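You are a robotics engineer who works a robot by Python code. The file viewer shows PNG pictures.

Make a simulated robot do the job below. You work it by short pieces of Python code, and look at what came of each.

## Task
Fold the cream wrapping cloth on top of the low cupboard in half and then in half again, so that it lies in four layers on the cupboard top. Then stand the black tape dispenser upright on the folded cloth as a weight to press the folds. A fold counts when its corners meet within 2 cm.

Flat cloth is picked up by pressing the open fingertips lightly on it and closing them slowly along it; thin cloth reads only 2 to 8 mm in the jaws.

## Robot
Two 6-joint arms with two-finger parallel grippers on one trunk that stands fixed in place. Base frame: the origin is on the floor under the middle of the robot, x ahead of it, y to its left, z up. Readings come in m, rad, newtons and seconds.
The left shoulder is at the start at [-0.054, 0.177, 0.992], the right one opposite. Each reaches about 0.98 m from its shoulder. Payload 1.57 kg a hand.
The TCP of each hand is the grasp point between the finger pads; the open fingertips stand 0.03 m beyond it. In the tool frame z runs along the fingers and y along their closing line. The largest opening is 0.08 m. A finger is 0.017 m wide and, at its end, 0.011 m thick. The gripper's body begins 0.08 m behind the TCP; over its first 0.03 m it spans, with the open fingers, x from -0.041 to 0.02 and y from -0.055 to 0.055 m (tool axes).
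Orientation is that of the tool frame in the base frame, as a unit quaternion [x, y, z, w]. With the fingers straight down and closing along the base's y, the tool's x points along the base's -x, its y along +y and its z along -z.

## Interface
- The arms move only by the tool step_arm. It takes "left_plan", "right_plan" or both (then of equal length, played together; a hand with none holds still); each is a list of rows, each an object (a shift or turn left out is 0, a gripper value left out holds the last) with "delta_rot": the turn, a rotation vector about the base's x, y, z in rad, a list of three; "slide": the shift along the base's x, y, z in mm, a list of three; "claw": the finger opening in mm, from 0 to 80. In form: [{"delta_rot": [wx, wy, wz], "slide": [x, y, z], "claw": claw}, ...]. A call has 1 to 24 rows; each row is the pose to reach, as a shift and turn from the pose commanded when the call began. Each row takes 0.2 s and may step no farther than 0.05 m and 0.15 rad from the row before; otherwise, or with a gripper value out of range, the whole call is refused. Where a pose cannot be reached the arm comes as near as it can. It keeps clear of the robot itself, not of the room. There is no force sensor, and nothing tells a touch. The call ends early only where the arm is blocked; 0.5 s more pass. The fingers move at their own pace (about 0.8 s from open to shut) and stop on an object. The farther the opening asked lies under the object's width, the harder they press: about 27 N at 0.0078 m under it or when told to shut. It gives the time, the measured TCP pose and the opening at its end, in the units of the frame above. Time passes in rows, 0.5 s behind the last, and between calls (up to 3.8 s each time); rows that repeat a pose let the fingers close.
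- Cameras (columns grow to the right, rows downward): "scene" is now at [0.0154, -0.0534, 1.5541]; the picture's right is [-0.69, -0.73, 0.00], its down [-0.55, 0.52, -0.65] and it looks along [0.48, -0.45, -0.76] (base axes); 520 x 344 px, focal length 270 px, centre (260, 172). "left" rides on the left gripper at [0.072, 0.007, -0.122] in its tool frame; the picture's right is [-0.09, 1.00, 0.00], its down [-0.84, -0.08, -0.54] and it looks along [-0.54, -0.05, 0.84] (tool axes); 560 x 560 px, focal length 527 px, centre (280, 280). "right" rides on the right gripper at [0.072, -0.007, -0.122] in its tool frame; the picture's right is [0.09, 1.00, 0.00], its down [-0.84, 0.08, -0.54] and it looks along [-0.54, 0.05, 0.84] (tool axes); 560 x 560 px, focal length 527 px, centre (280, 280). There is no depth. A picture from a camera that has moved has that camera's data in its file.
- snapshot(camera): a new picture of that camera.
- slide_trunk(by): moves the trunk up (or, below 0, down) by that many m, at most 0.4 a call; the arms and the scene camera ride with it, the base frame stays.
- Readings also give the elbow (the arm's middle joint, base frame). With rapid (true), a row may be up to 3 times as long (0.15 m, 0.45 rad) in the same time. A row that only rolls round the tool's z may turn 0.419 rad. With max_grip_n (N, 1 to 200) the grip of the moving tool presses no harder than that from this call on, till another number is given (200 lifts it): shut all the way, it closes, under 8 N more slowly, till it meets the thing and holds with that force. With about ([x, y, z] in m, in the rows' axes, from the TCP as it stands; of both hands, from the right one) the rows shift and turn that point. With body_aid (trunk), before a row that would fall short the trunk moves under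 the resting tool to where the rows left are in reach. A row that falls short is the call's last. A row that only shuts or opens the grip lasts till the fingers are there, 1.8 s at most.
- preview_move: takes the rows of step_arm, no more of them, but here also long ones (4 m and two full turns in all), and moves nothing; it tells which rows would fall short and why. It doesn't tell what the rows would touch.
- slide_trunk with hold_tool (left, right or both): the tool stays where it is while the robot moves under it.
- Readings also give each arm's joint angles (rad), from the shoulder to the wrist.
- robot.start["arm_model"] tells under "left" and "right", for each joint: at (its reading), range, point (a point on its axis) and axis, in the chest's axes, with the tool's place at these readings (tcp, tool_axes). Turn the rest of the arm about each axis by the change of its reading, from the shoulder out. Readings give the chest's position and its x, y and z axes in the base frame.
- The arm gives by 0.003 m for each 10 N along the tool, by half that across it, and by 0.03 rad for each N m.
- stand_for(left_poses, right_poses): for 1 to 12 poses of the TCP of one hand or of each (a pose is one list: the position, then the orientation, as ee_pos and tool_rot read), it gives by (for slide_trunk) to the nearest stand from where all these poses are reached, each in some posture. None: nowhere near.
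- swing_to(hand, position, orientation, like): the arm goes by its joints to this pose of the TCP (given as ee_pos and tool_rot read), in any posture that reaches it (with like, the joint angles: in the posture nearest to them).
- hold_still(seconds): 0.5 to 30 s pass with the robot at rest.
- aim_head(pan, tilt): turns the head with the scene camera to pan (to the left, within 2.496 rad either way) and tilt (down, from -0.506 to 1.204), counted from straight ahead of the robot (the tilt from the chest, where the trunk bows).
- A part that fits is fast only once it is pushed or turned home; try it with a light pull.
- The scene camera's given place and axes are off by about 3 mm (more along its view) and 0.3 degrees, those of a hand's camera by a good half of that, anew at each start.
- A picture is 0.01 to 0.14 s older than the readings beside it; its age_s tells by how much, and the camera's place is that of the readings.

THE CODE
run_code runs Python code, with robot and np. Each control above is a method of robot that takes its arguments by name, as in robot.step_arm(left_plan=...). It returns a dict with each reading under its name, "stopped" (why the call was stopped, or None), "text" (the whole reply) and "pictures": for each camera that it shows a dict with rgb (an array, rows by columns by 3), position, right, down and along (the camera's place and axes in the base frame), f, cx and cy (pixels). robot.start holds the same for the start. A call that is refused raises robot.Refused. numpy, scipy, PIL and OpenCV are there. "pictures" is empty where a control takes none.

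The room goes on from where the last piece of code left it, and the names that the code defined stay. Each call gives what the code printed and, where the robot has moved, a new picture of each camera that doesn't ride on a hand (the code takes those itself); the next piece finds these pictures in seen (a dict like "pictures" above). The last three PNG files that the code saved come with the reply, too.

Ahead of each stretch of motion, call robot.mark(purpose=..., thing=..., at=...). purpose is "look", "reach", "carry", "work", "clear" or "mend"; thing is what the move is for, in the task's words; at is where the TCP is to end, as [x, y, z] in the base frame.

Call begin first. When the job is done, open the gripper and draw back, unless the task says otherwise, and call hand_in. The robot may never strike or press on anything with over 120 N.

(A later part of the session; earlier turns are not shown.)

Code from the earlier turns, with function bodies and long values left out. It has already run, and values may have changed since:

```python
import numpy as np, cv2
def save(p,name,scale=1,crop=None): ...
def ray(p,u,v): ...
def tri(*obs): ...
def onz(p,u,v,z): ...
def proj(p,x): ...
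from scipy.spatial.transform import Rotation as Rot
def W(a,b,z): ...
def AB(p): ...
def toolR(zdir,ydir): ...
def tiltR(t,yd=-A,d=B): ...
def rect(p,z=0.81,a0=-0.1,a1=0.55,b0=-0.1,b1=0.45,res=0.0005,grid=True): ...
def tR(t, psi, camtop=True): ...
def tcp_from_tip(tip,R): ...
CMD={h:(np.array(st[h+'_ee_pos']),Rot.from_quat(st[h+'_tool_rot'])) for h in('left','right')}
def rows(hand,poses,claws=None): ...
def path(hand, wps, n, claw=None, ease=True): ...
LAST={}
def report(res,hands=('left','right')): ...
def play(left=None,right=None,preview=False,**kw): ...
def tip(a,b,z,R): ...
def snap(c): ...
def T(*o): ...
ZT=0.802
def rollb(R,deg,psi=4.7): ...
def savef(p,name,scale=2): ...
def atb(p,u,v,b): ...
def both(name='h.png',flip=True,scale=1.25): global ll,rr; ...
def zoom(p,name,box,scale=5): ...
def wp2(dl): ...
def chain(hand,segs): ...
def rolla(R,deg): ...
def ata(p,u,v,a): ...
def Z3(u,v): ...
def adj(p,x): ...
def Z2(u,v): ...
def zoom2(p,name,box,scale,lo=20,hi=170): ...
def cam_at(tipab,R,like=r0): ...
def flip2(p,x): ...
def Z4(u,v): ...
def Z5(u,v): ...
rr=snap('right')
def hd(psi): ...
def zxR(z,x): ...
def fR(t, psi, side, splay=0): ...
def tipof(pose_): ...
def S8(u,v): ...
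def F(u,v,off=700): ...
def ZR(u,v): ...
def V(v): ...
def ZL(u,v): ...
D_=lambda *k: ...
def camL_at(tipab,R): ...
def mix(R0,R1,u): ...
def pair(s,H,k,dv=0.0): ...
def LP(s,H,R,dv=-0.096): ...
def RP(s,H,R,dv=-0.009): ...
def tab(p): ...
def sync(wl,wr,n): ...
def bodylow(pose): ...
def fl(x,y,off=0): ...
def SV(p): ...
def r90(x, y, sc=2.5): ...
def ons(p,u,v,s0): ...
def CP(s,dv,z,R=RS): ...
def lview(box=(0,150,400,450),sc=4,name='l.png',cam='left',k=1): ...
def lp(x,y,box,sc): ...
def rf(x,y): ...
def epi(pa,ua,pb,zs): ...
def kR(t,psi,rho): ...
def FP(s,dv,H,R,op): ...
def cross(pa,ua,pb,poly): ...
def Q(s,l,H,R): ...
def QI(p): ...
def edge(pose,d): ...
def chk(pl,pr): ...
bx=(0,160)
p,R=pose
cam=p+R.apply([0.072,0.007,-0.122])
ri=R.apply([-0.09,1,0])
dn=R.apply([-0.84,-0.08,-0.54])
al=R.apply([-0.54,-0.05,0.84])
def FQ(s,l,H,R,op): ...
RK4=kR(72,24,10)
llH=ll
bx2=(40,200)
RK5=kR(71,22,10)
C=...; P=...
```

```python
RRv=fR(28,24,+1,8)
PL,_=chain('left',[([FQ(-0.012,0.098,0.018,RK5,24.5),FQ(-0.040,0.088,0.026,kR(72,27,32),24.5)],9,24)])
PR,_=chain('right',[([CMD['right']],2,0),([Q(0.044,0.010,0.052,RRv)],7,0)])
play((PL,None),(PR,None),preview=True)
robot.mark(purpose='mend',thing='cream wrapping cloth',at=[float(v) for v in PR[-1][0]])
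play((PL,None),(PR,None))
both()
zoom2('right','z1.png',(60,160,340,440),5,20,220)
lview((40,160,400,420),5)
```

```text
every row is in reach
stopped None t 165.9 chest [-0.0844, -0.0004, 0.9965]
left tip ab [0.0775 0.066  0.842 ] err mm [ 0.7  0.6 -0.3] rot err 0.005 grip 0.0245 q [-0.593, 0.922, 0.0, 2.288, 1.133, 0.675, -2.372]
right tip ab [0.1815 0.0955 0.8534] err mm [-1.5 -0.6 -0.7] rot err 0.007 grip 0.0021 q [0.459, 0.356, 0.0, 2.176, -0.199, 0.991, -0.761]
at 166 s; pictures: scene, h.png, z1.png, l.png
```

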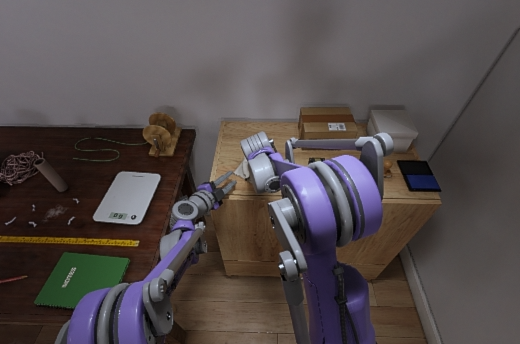

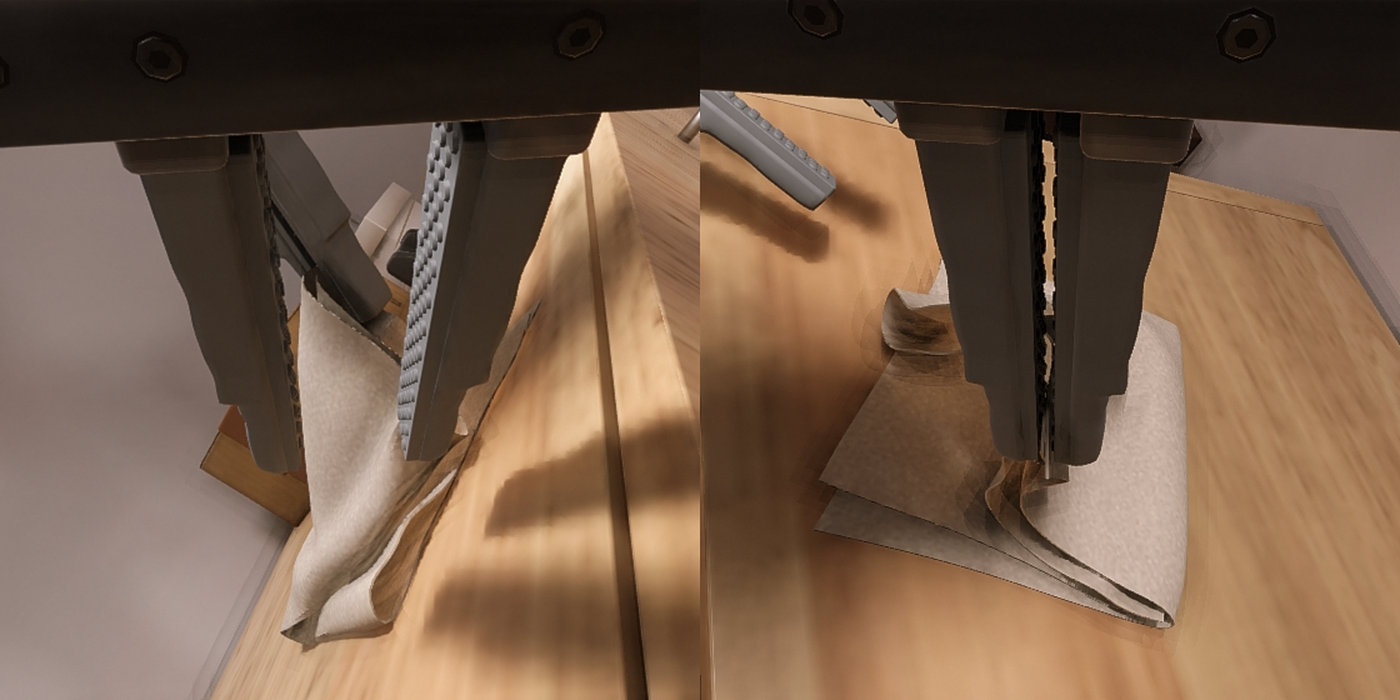

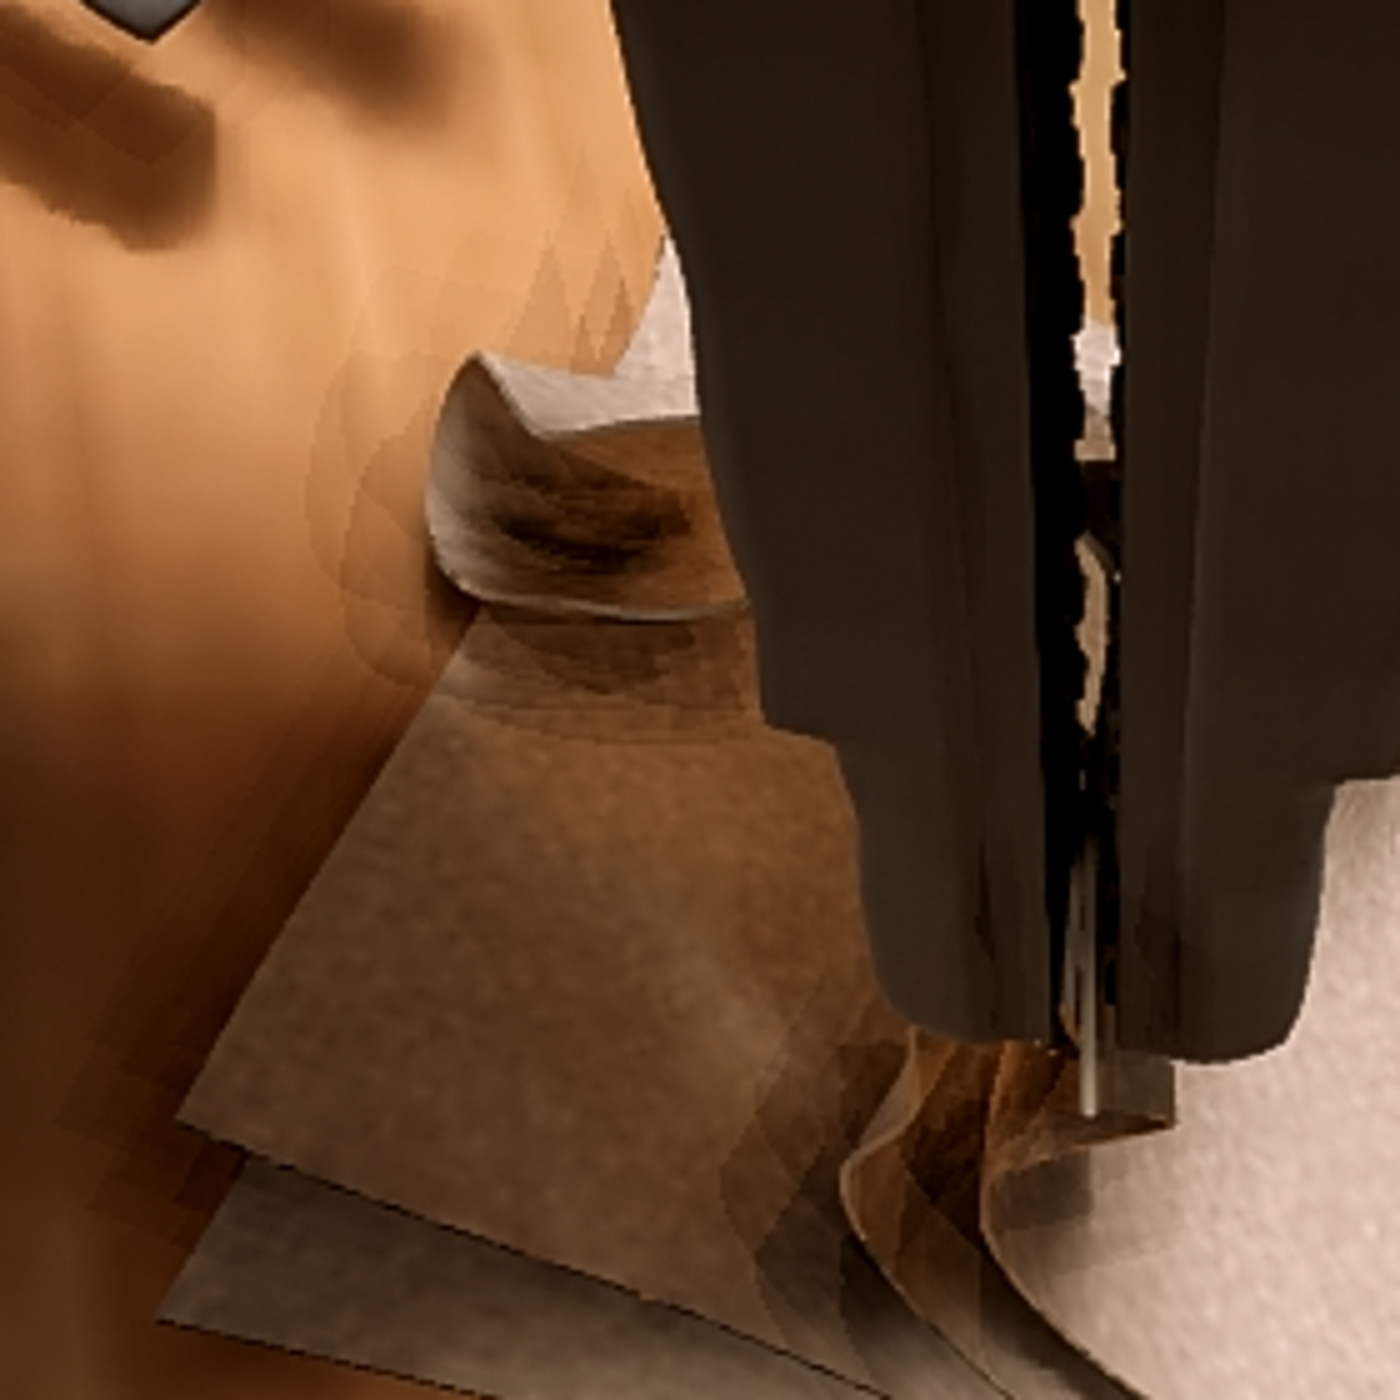

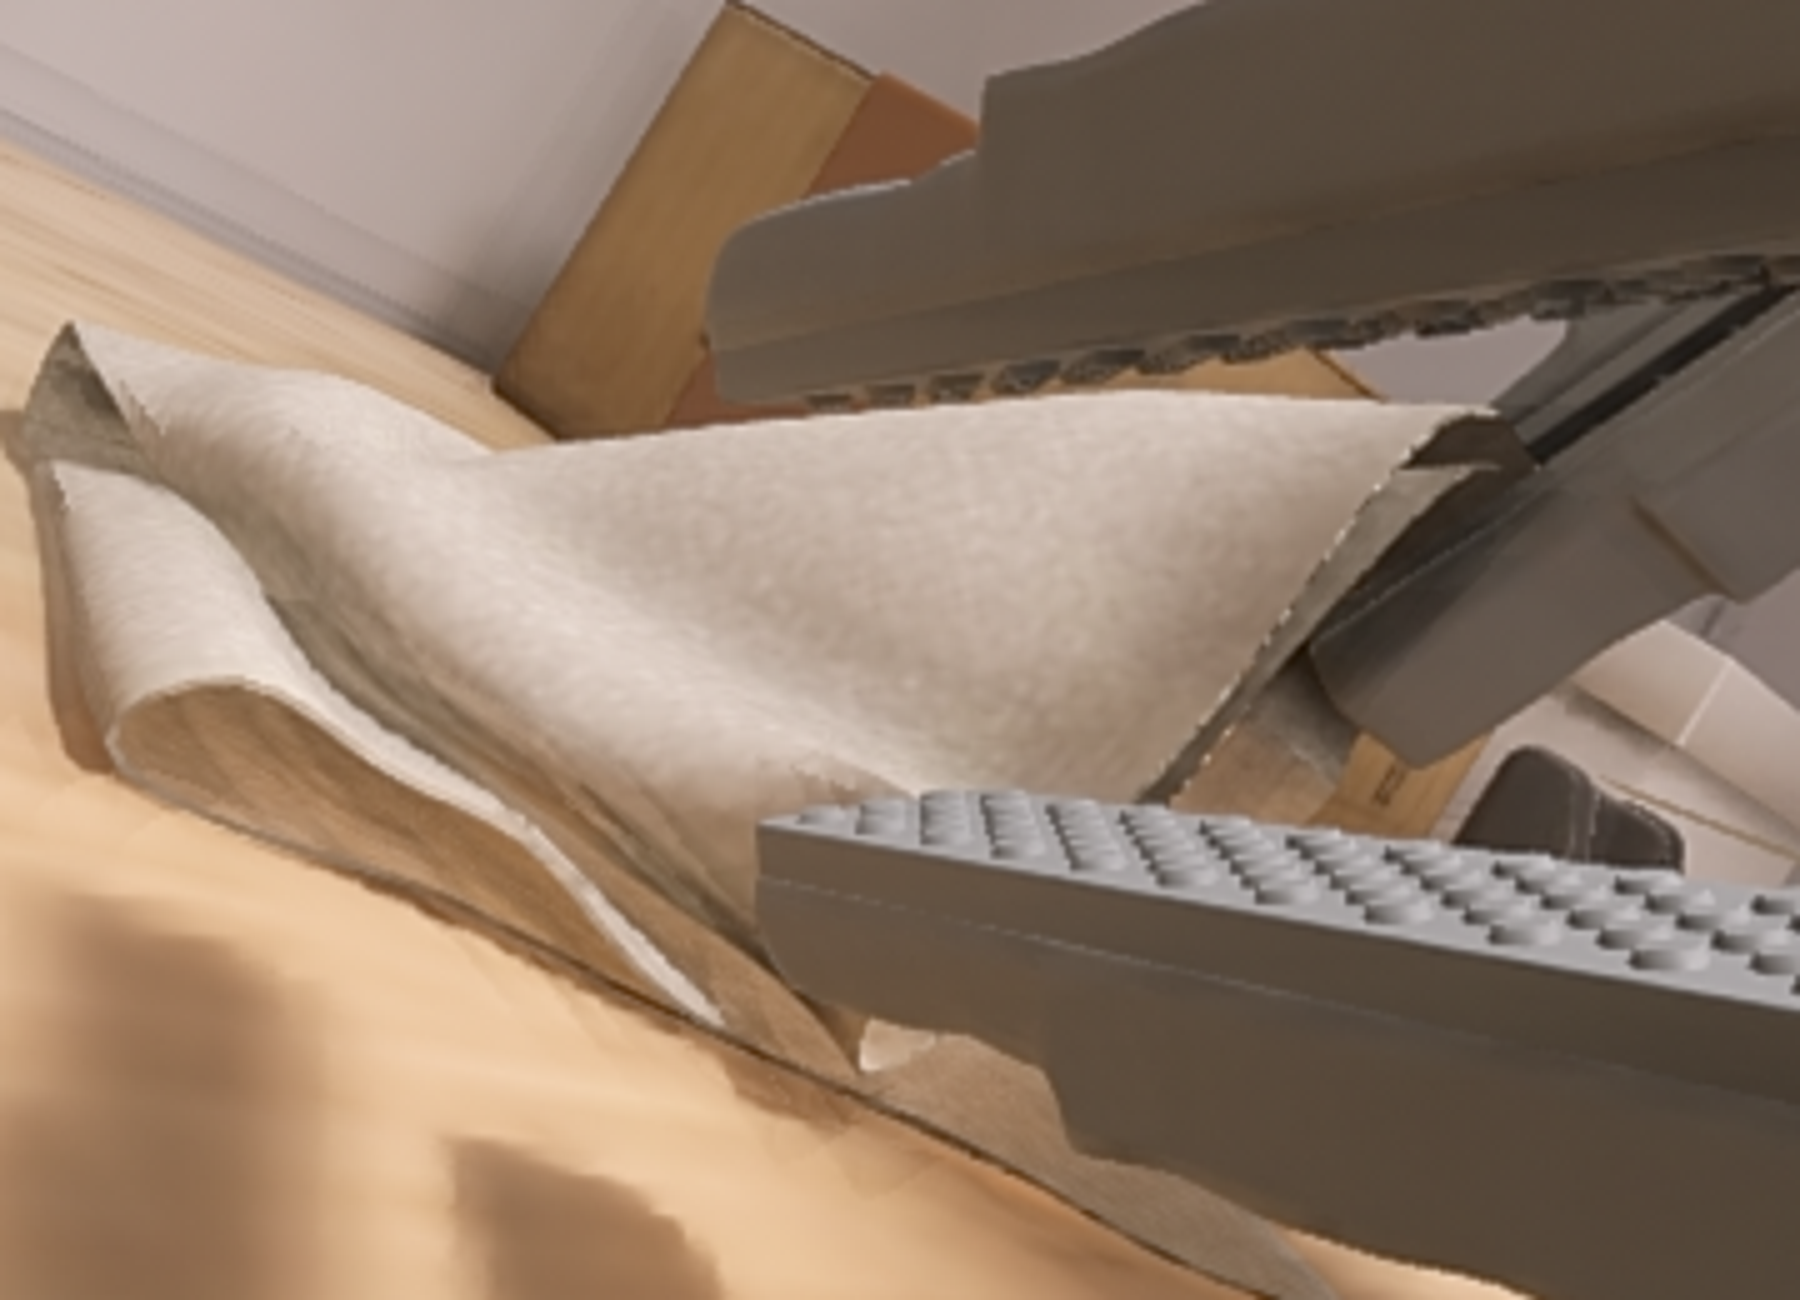

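```python
rrI=rr;llI=ll;bx=(40,160)
def rz(x,y): return rf(60+x/5,160+y/5)
pts=dict(U=(475,352),w1=(440,420),w2=(428,500),Lc=(445,575),i1=(520,605),i2=(650,618),i3=(745,605),o1=(535,435),o2=(620,422),o3=(700,415))
for n,q in pts.items():
    out=[]
    for z in(0.003,0.008,0.014,0.02,0.026,0.034,0.042):
        X=onz(rr,*rz(*q),ZT+z);u,v=proj(ll,X);out.append((QI(AB(X)).tolist(),(round((v-40)*5),round((560-u-160)*5))))
    print(n);[print('    ',o) for o in out]
for n,(x,y) in dict(c1=(177,1117),c2=(157,1321)).items(): print(n,QI(AB(onz(rr,*rz(x,y),ZT+0.0005))))
```

```text
U
     ([-0.0087, 0.0843, 0.003], (616, 990))
     ([-0.0087, 0.0796, 0.008], (705, 959))
     ([-0.0087, 0.0739, 0.014], (810, 922))
     ([-0.0087, 0.0683, 0.02], (912, 887))
     ([-0.0088, 0.0627, 0.026], (1012, 852))
     ([-0.0088, 0.0552, 0.034], (1143, 806))
     ([-0.0089, 0.0477, 0.042], (1269, 762))
w1
     ([-0.0086, 0.0752, 0.003], (719, 1038))
     ([-0.0086, 0.0708, 0.008], (803, 1005))
     ([-0.0087, 0.0655, 0.014], (901, 967))
     ([-0.0087, 0.0601, 0.02], (998, 930))
     ([-0.0087, 0.0548, 0.026], (1092, 893))
     ([-0.0088, 0.0477, 0.034], (1215, 846))
     ([-0.0088, 0.0406, 0.042], (1335, 800))
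w2
     ([-0.0065, 0.0663, 0.003], (808, 1070))
     ([-0.0065, 0.0621, 0.008], (886, 1037))
     ([-0.0066, 0.0571, 0.014], (978, 999))
     ([-0.0068, 0.0521, 0.02], (1069, 961))
     ([-0.0069, 0.0471, 0.026], (1158, 924))
     ([-0.007, 0.0404, 0.034], (1274, 875))
     ([-0.0072, 0.0337, 0.042], (1388, 828))
Lc
     ([-0.0025, 0.0594, 0.003], (864, 1080))
     ([-0.0027, 0.0554, 0.008], (938, 1048))
     ([-0.0029, 0.0506, 0.014], (1025, 1010))
     ([-0.0031, 0.0459, 0.02], (1111, 973))
     ([-0.0034, 0.0411, 0.026], (1196, 936))
     ([-0.0037, 0.0347, 0.034], (1307, 888))
     ([-0.004, 0.0283, 0.042], (1416, 841))
i1
     ([0.0042, 0.0592, 0.003], (838, 1044))
     ([0.0038, 0.0553, 0.008], (911, 1014))
     ([0.0033, 0.0505, 0.014], (997, 978))
     ([0.0028, 0.0457, 0.02], (1083, 943))
     ([0.0024, 0.0409, 0.026], (1167, 908))
     ([0.0017, 0.0346, 0.034], (1277, 863))
     ([0.0011, 0.0282, 0.042], (1386, 818))
i2
     ([0.0147, 0.063, 0.003], (760, 971))
     ([0.014, 0.0589, 0.008], (833, 944))
     ([0.0132, 0.054, 0.014], (920, 912))
     ([0.0124, 0.0491, 0.02], (1006, 881))
     ([0.0115, 0.0442, 0.026], (1091, 850))
     ([0.0104, 0.0376, 0.034], (1204, 809))
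     ([0.0093, 0.0311, 0.042], (1314, 769))
i3
     ([0.0221, 0.0682, 0.003], (682, 910))
     ([0.0212, 0.064, 0.008], (757, 885))
     ([0.0201, 0.0589, 0.014], (845, 857))
     ([0.019, 0.0538, 0.02], (933, 828))
     ([0.0179, 0.0488, 0.026], (1020, 800))
     ([0.0165, 0.042, 0.034], (1135, 762))
     ([0.0151, 0.0352, 0.042], (1248, 726))
o1
     ([-0.0008, 0.0777, 0.003], (662, 980))
     ([-0.001, 0.0732, 0.008], (745, 950))
     ([-0.0013, 0.0678, 0.014], (844, 916))
     ([-0.0016, 0.0624, 0.02], (941, 882))
     ([-0.0019, 0.057, 0.026], (1036, 848))
     ([-0.0023, 0.0498, 0.034], (1160, 804))
     ([-0.0027, 0.0426, 0.042], (1281, 762))
o2
     ([0.0055, 0.083, 0.003], (581, 918))
     ([0.0051, 0.0784, 0.008], (667, 892))
     ([0.0046, 0.0728, 0.014], (767, 860))
     ([0.004, 0.0672, 0.02], (866, 829))
     ([0.0035, 0.0616, 0.026], (964, 798))
     ([0.0028, 0.0542, 0.034], (1091, 758))
     ([0.0021, 0.0467, 0.042], (1215, 719))
o3
     ([0.0119, 0.0877, 0.003], (511, 862))
     ([0.0113, 0.0829, 0.008], (597, 837))
     ([0.0106, 0.0771, 0.014], (699, 808))
     ([0.0098, 0.0714, 0.02], (800, 780))
     ([0.0091, 0.0657, 0.026], (899, 752))
     ([0.0081, 0.058, 0.034], (1029, 715))
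     ([0.0071, 0.0503, 0.042], (1156, 679))
c1 [-0.0025  0.0074  0.0005]
c2 [ 0.0022 -0.0072  0.0005]
at 166 s; pictures: none, as the robot has not moved
```

```python
RK6=kR(72,31,40)
P,C=chain('left',[([FQ(-0.030,0.056,0.026,RK6,24.5),FQ(-0.014,0.047,0.024,RK6,24.5),FQ(-0.001,0.0465,0.0232,RK6,24.5)],9,24)])
print([round(bodylow(p_),3) for p_ in P])
play(left=(P,None),preview=True)
robot.mark(purpose='mend',thing='cream wrapping cloth',at=[float(v) for v in P[-1][0]])
play(left=(P,None))
both()
zoom2('right','z1.png',(60,160,340,440),4,20,220)
lview((60,160,390,420),5)
```

```text
[np.float64(0.02), np.float64(0.02), np.float64(0.021), np.float64(0.021), np.float64(0.021), np.float64(0.02), np.float64(0.019), np.float64(0.018), np.float64(0.018)]
every row is in reach
stopped None t 168.1 chest [-0.0843, -0.0004, 0.9966]
left tip ab [0.128  0.0825 0.8385] err mm [1.5 0.6 0.4] rot err 0.002 grip 0.0245 q [-0.654, 0.977, 0.0, 2.25, 1.126, 0.688, -2.232]
right tip ab [0.1817 0.0954 0.8533] err mm [-1.4 -0.4 -0.7] rot err 0.002 grip 0.0021 q [0.459, 0.358, 0.0, 2.171, -0.197, 0.998, -0.763]
at 168 s; pictures: scene, h.png, z1.png, l.png
```

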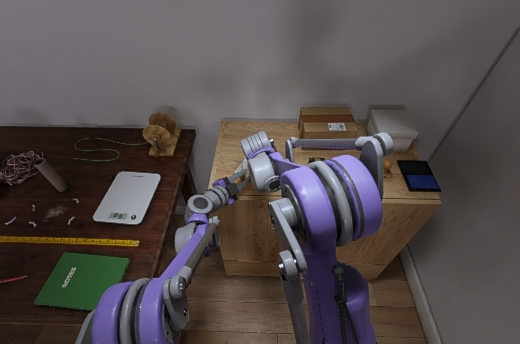

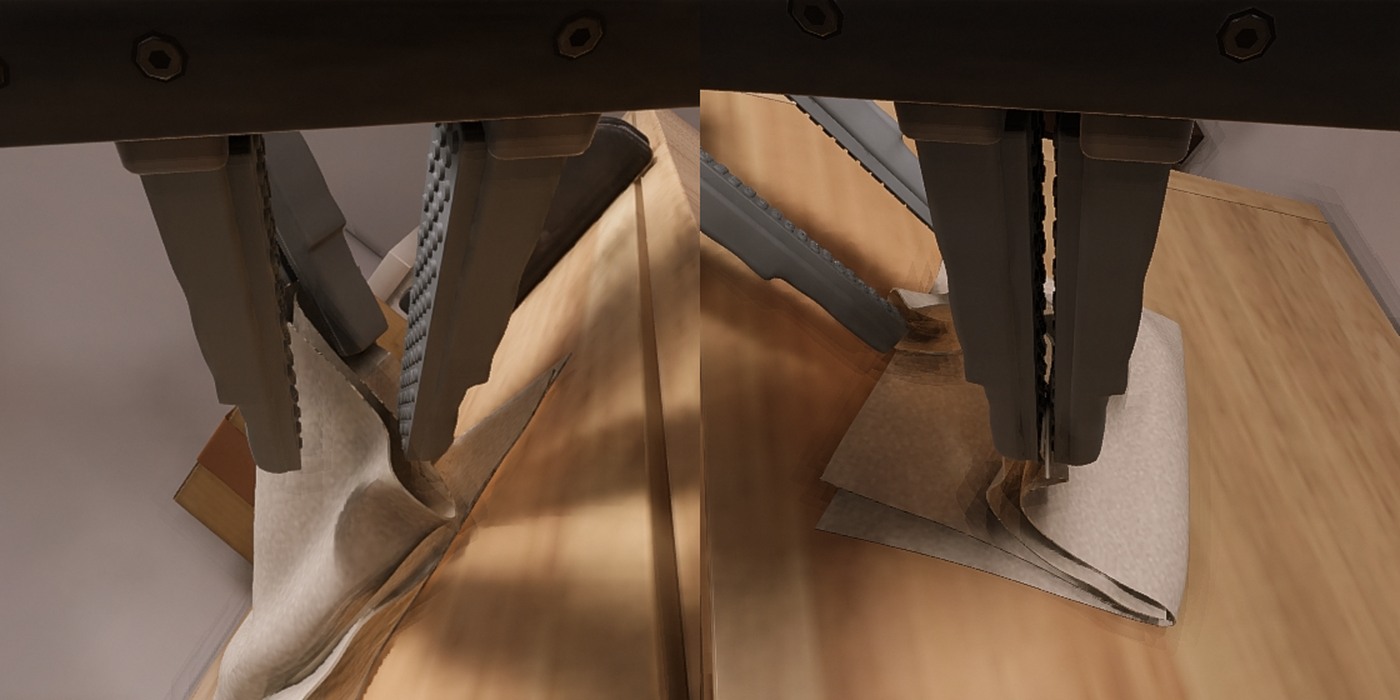

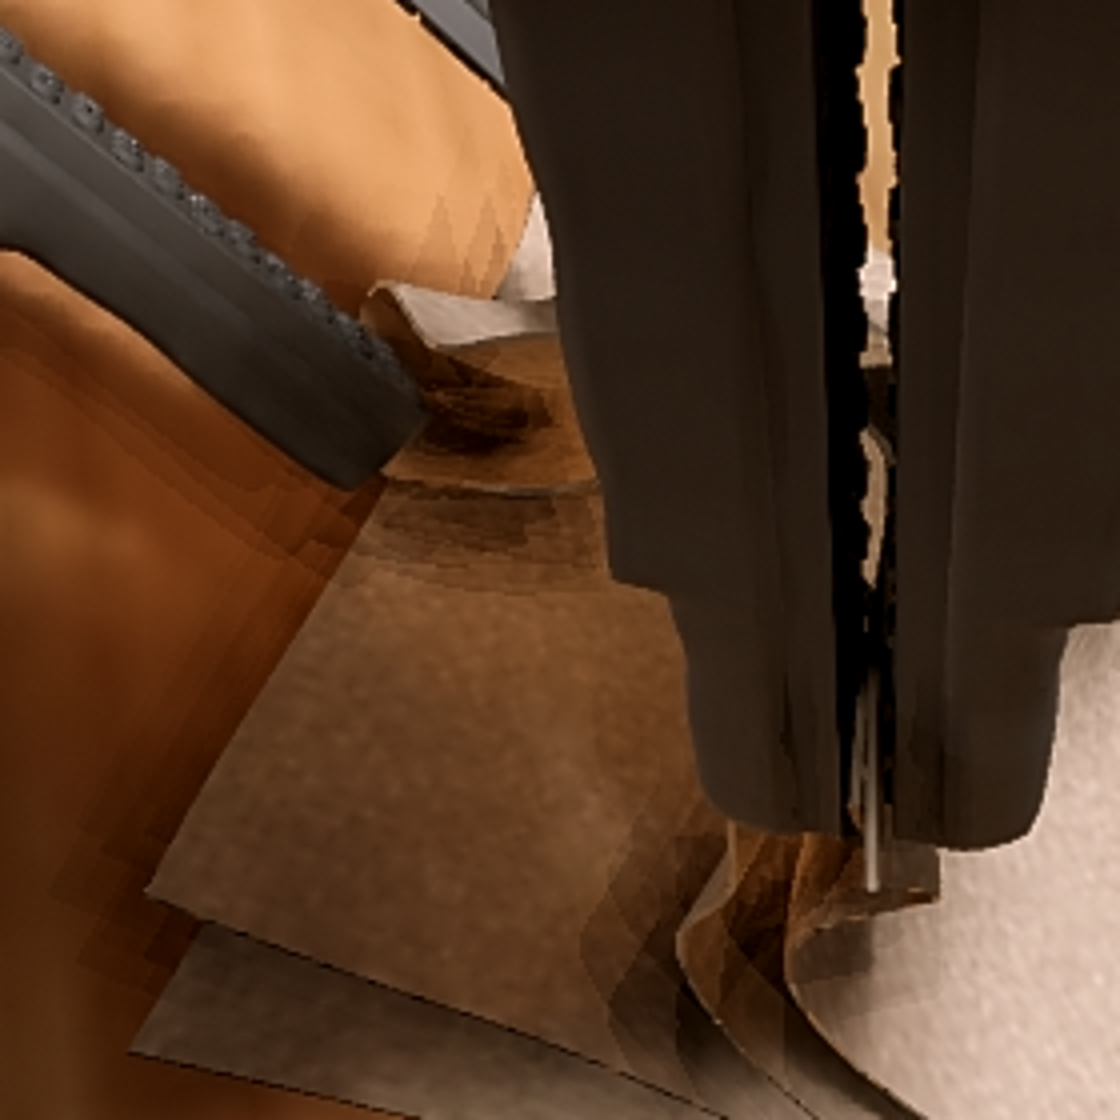

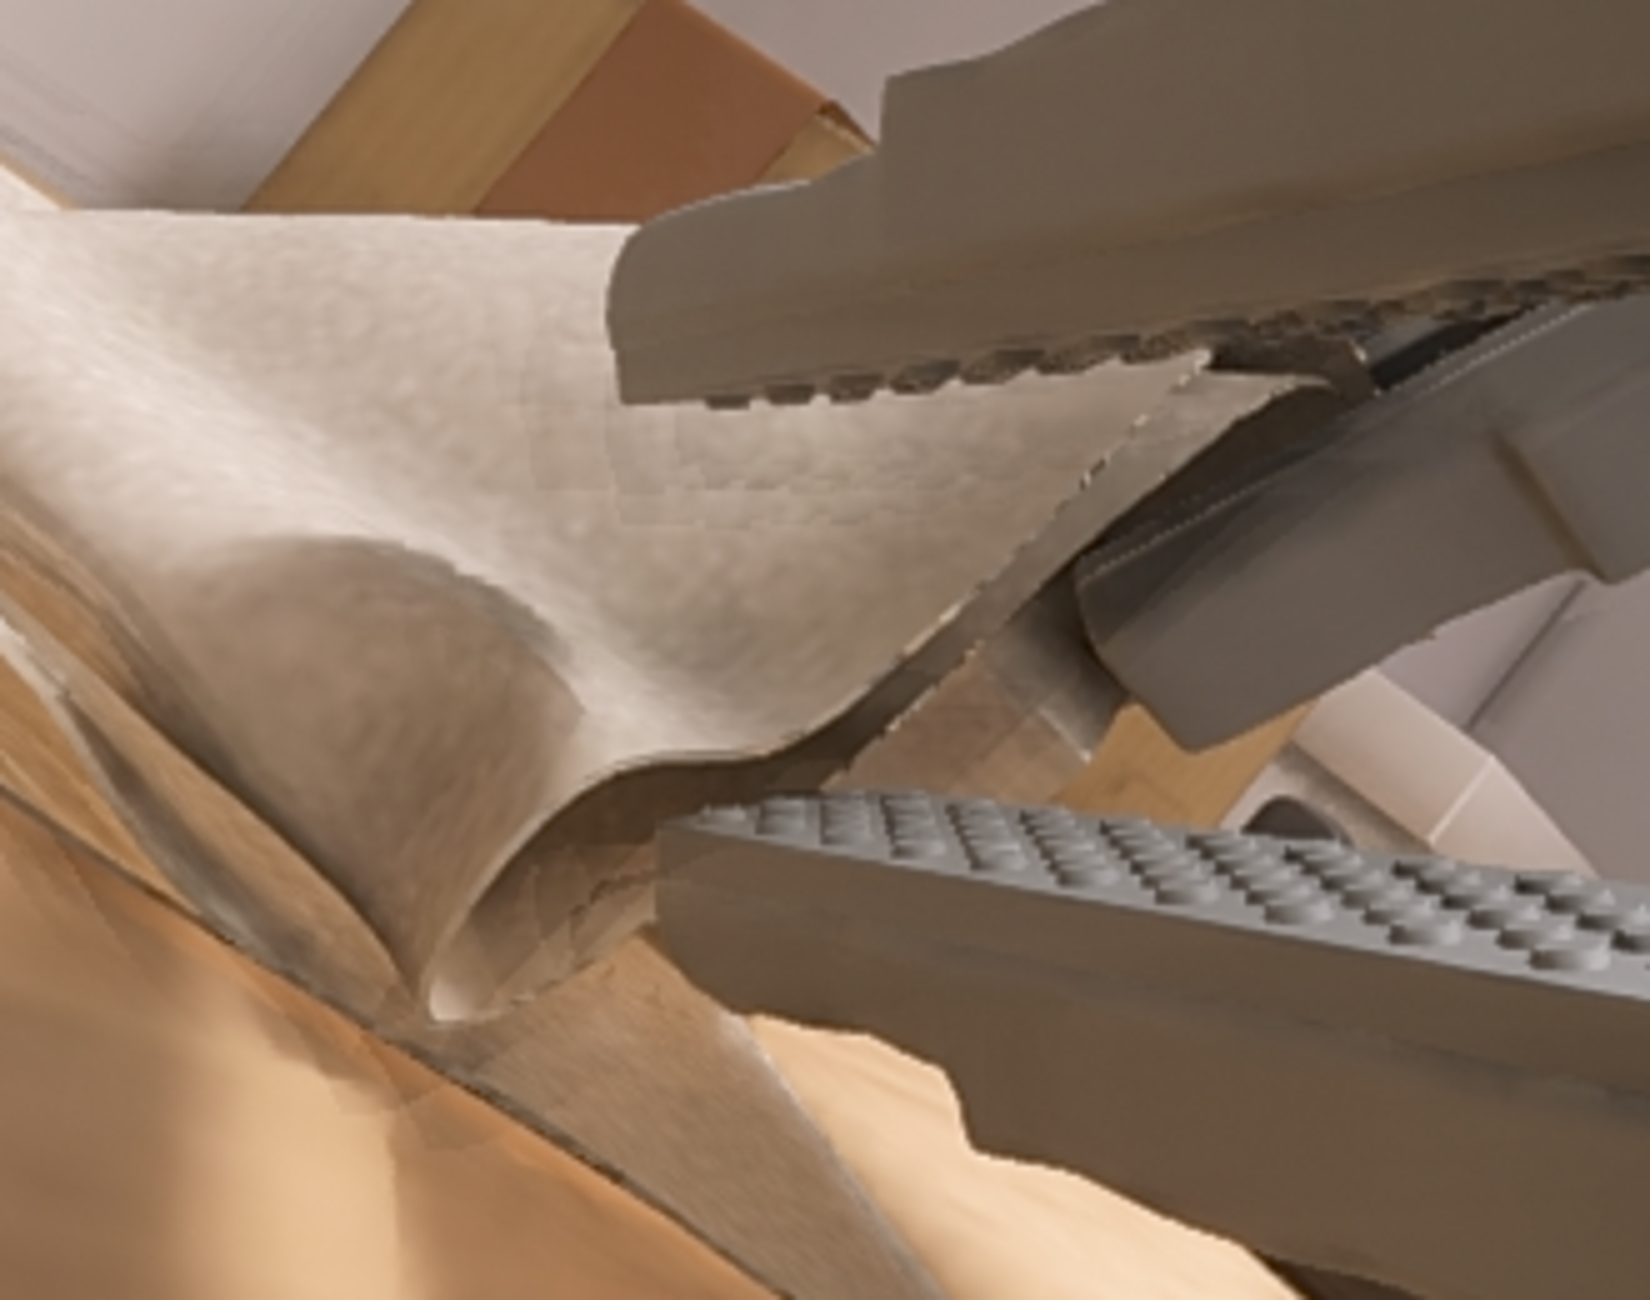

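```python
bx=(60,160)
def cross(pa,ua,pb,poly,sc=5):
    best=None
    pts=[np.array(a)+(np.array(b)-np.array(a))*t for a,b in zip(poly[:-1],poly[1:]) for t in np.linspace(0,1,40)]
    for q in pts:
        x,e=tri((pa,*ua),(pb,*lp(*q,bx,sc)))
        d=np.linalg.norm(proj(pb,x)-np.array(lp(*q,bx,sc)))
        if best is None or d<best[1]: best=(x,d,q)
    return QI(AB(best[0])),round(best[1],2),best[2].round()
outer=[(432,1000),(470,900),(540,820),(620,770),(760,755),(850,705),(950,615),(1090,475),(1205,355)]
inner=[(432,1000),(460,1018),(530,1000),(640,925),(830,785),(975,650),(1080,560),(1280,395)]
for n in('U','w1','w2','o1','o2','o3'): print(n,cross(rrI,rz(*pts[n]),ll,outer))
for n in('Lc','i1','i2','i3'): print(n,cross(rrI,rz(*pts[n]),ll,inner))
r=LAST['r'];pose=(np.array(r['left_ee_pos']),Rot.from_quat(r['left_tool_rot']));R=pose[1];y=R.apply([0,1,0]);y*=np.sign(y[2])
for sx in(-1,1):
    for dy in(0.01225,0.023): print(sx,dy,QI(AB(tipof(pose)-y*dy+sx*0.0085*R.apply([1,0,0]))))
```

```text
U (array([-0.0088,  0.0546,  0.0346]), np.float64(0.08), array([855., 700.]))
w1 (array([-0.0087,  0.0656,  0.0138]), np.float64(0.08), array([488., 879.]))
w2 (array([-0.0066,  0.0629,  0.0071]), np.float64(0.27), array([441., 977.]))
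o1 (array([-0.0023,  0.0518,  0.0319]), np.float64(0.02), array([820., 722.]))
o2 (array([0.0022, 0.0469, 0.0418]), np.float64(0.14), array([947., 617.]))
o3 (array([0.0062, 0.0435, 0.0491]), np.float64(0.2), array([1025.,  540.]))
Lc (array([-0.0025,  0.0571,  0.006 ]), np.float64(0.02), array([ 489., 1011.]))
i1 (array([0.0032, 0.0489, 0.0161]), np.float64(0.13), array([664., 907.]))
i2 (array([0.0108, 0.0402, 0.031 ]), np.float64(0.06), array([863., 754.]))
i3 (array([0.0151, 0.0358, 0.0412]), np.float64(0.1), array([975., 650.]))
-1 0.01225 [0.0032 0.0419 0.0328]
-1 0.023 [0.0005 0.0354 0.025 ]
1 0.01225 [0.0001 0.0554 0.0224]
1 0.023 [-0.0026  0.0488  0.0146]
at 168 s; pictures: none, as the robot has not moved
```

```python
P,C=chain('left',[([FQ(0.003,0.0575,0.0218,RK6,24.5),FQ(0.014,0.066,0.021,RK6,24.5),FQ(0.021,0.074,0.022,RK6,24.5)],9,24)])
robot.mark(purpose='mend',thing='cream wrapping cloth',at=[float(v) for v in P[-1][0]])
play(left=(P,None))
both()
lview((0,160,460,440),4)
```

```text
stopped None t 170.2 chest [-0.0842, -0.0004, 0.9966]
left tip ab [0.1117 0.1161 0.8372] err mm [0.7 0.3 0.3] rot err 0.002 grip 0.0245 q [-0.639, 1.061, 0.0, 2.138, 1.134, 0.702, -2.243]
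right tip ab [0.1817 0.0954 0.8532] err mm [-1.4 -0.4 -0.8] rot err 0.002 grip 0.0021 q [0.459, 0.358, 0.0, 2.171, -0.197, 0.998, -0.763]
at 170 s; pictures: scene, h.png, l.png
```

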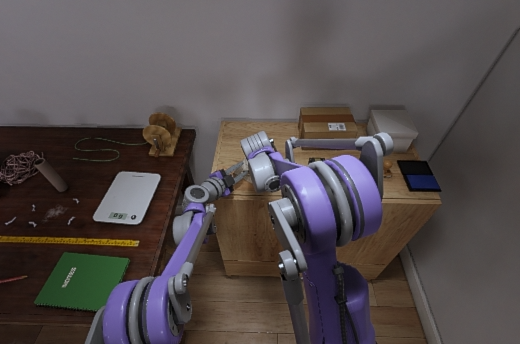

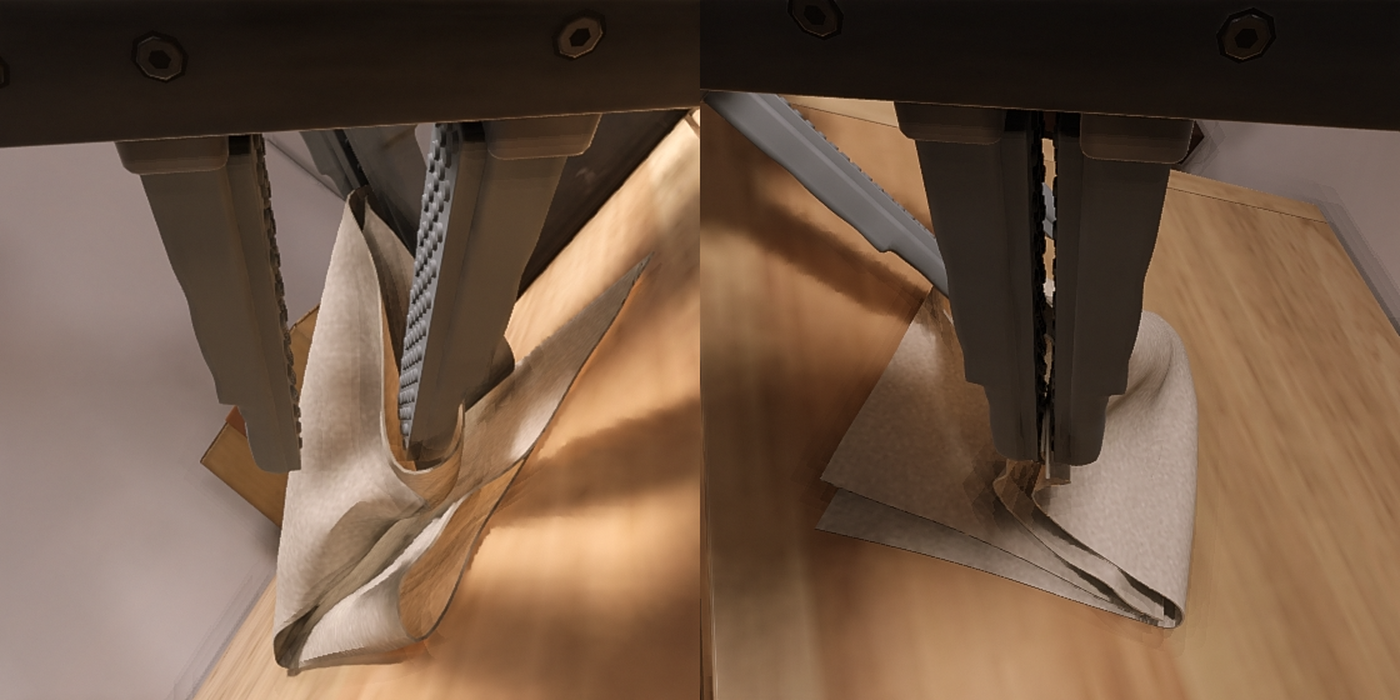

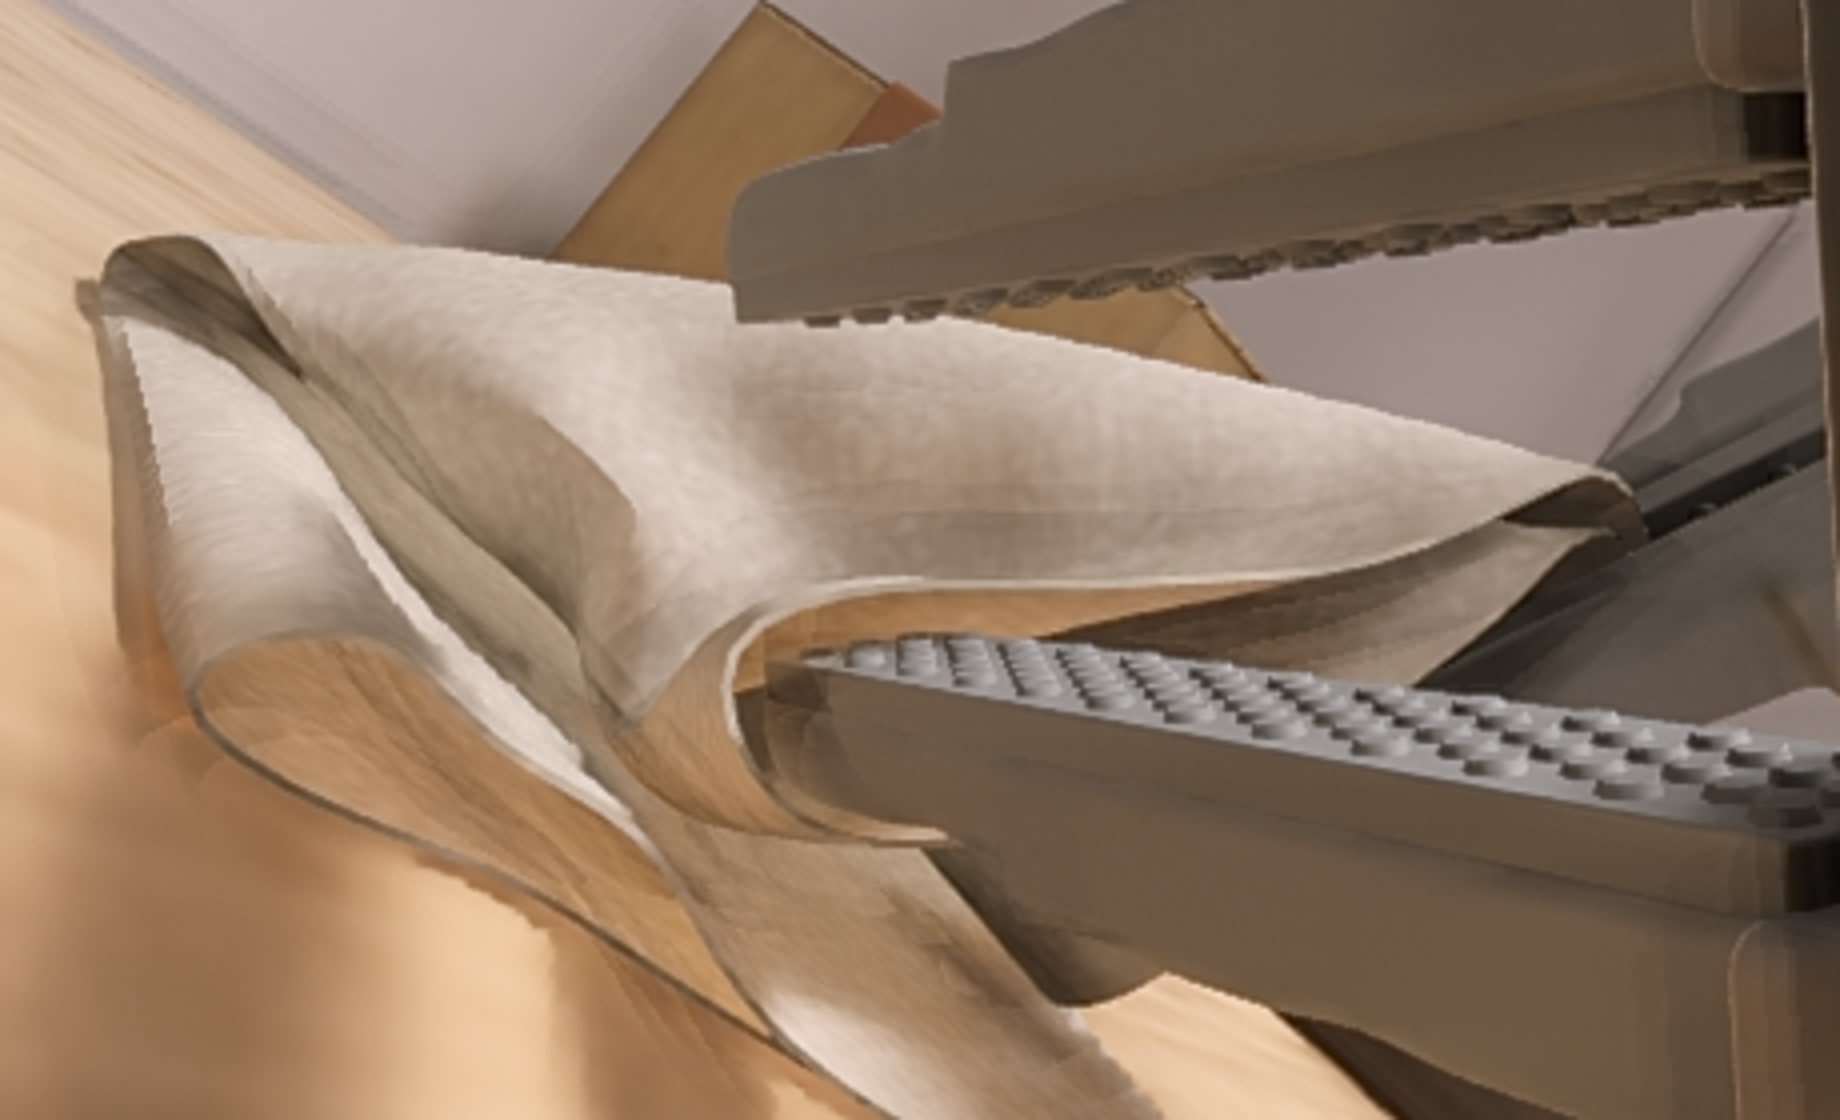

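```python
RK7=kR(73,27,36)
PL,_=chain('left',[([FQ(0.018,0.065,0.0185,RK7,24.5)],5,24),([FQ(0.029,0.066,0.0175,RK7,24.5)],4,24)])
PR,_=chain('right',[([Q(0.041,0.018,0.043,RRv)],5,0),([Q(0.041,0.018,0.043,RRv)],4,0)])
print([round(bodylow(p_),3) for p_ in PL])
play((PL,None),(PR,None),preview=True)
robot.mark(purpose='mend',thing='cream wrapping cloth',at=[float(v) for v in PL[-1][0]])
play((PL,None),(PR,None))
both()
lview((0,160,460,440),4)
```

```text
[np.float64(0.016), np.float64(0.014), np.float64(0.013), np.float64(0.012), np.float64(0.011), np.float64(0.01), np.float64(0.01), np.float64(0.01), np.float64(0.01)]
every row is in reach
stopped None t 172.5 chest [-0.0843, -0.0004, 0.9965]
left tip ab [0.1209 0.1192 0.8324] err mm [-0.5  1.  -0.8] rot err 0.005 grip 0.0245 q [-0.67, 1.059, 0.0, 2.182, 1.122, 0.609, -2.276]
right tip ab [0.1749 0.0953 0.8435] err mm [-0.1 -1.8 -1.5] rot err 0.002 grip 0.0021 q [0.445, 0.382, 0.0, 2.19, -0.206, 1.002, -0.745]
at 172 s; pictures: scene, h.png, l.png
```

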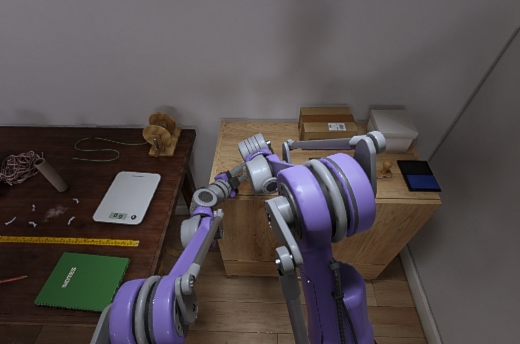

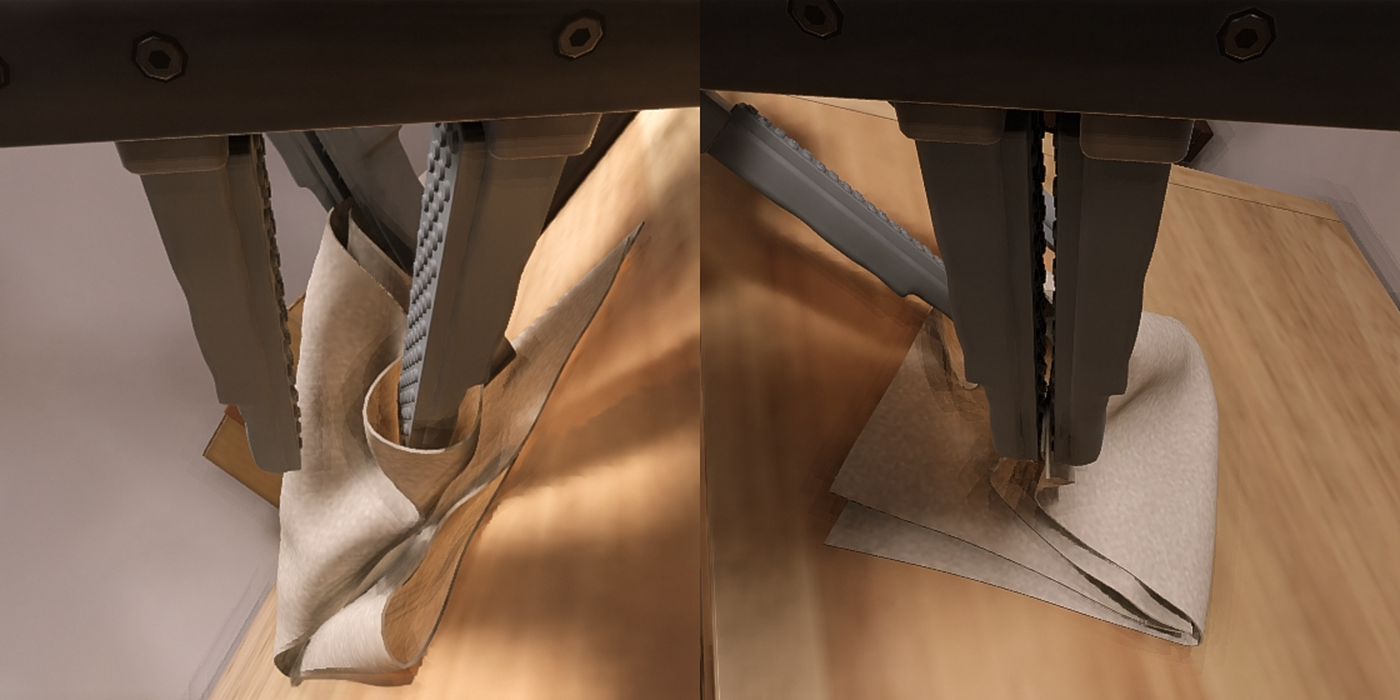

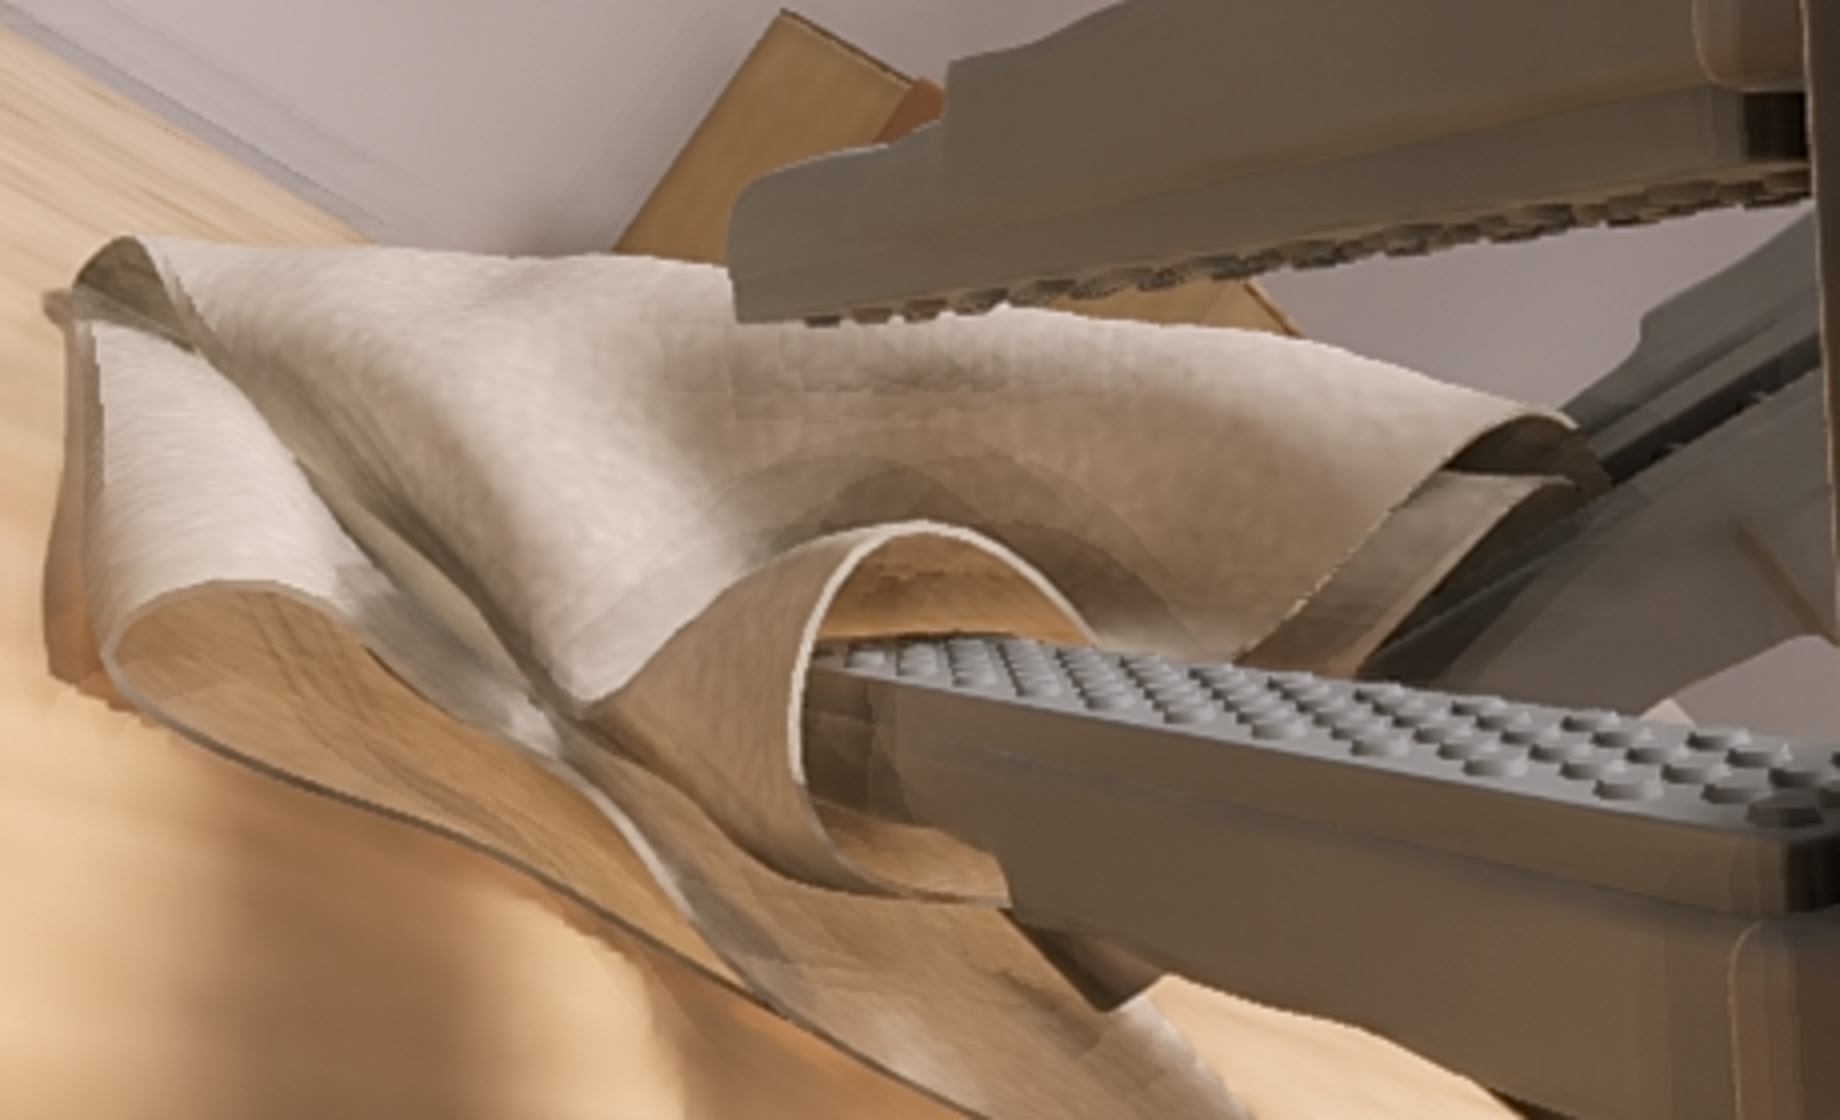

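```python
PL,_=chain('left',[([FQ(0.025,0.068,0.023,RK7,24.5),FQ(0.026,0.071,0.026,RK7,24.5)],5,24)])
robot.mark(purpose='mend',thing='cream wrapping cloth',at=[float(v) for v in PL[-1][0]])
play((PL,None))
both()
lview((0,160,460,440),4)
```

```text
stopped None t 173.8 chest [-0.0843, -0.0004, 0.9966]
left tip ab [0.1172 0.1193 0.8413] err mm [ 1.3  1.4 -0.4] rot err 0.005 grip 0.0245 q [-0.663, 1.042, 0.0, 2.168, 1.126, 0.614, -2.281]
right tip ab [0.1748 0.0954 0.8435] err mm [-0.2 -1.7 -1.5] rot err 0.002 grip 0.0021 q [0.445, 0.382, 0.0, 2.19, -0.206, 1.002, -0.745]
at 174 s; pictures: scene, h.png, l.png
```

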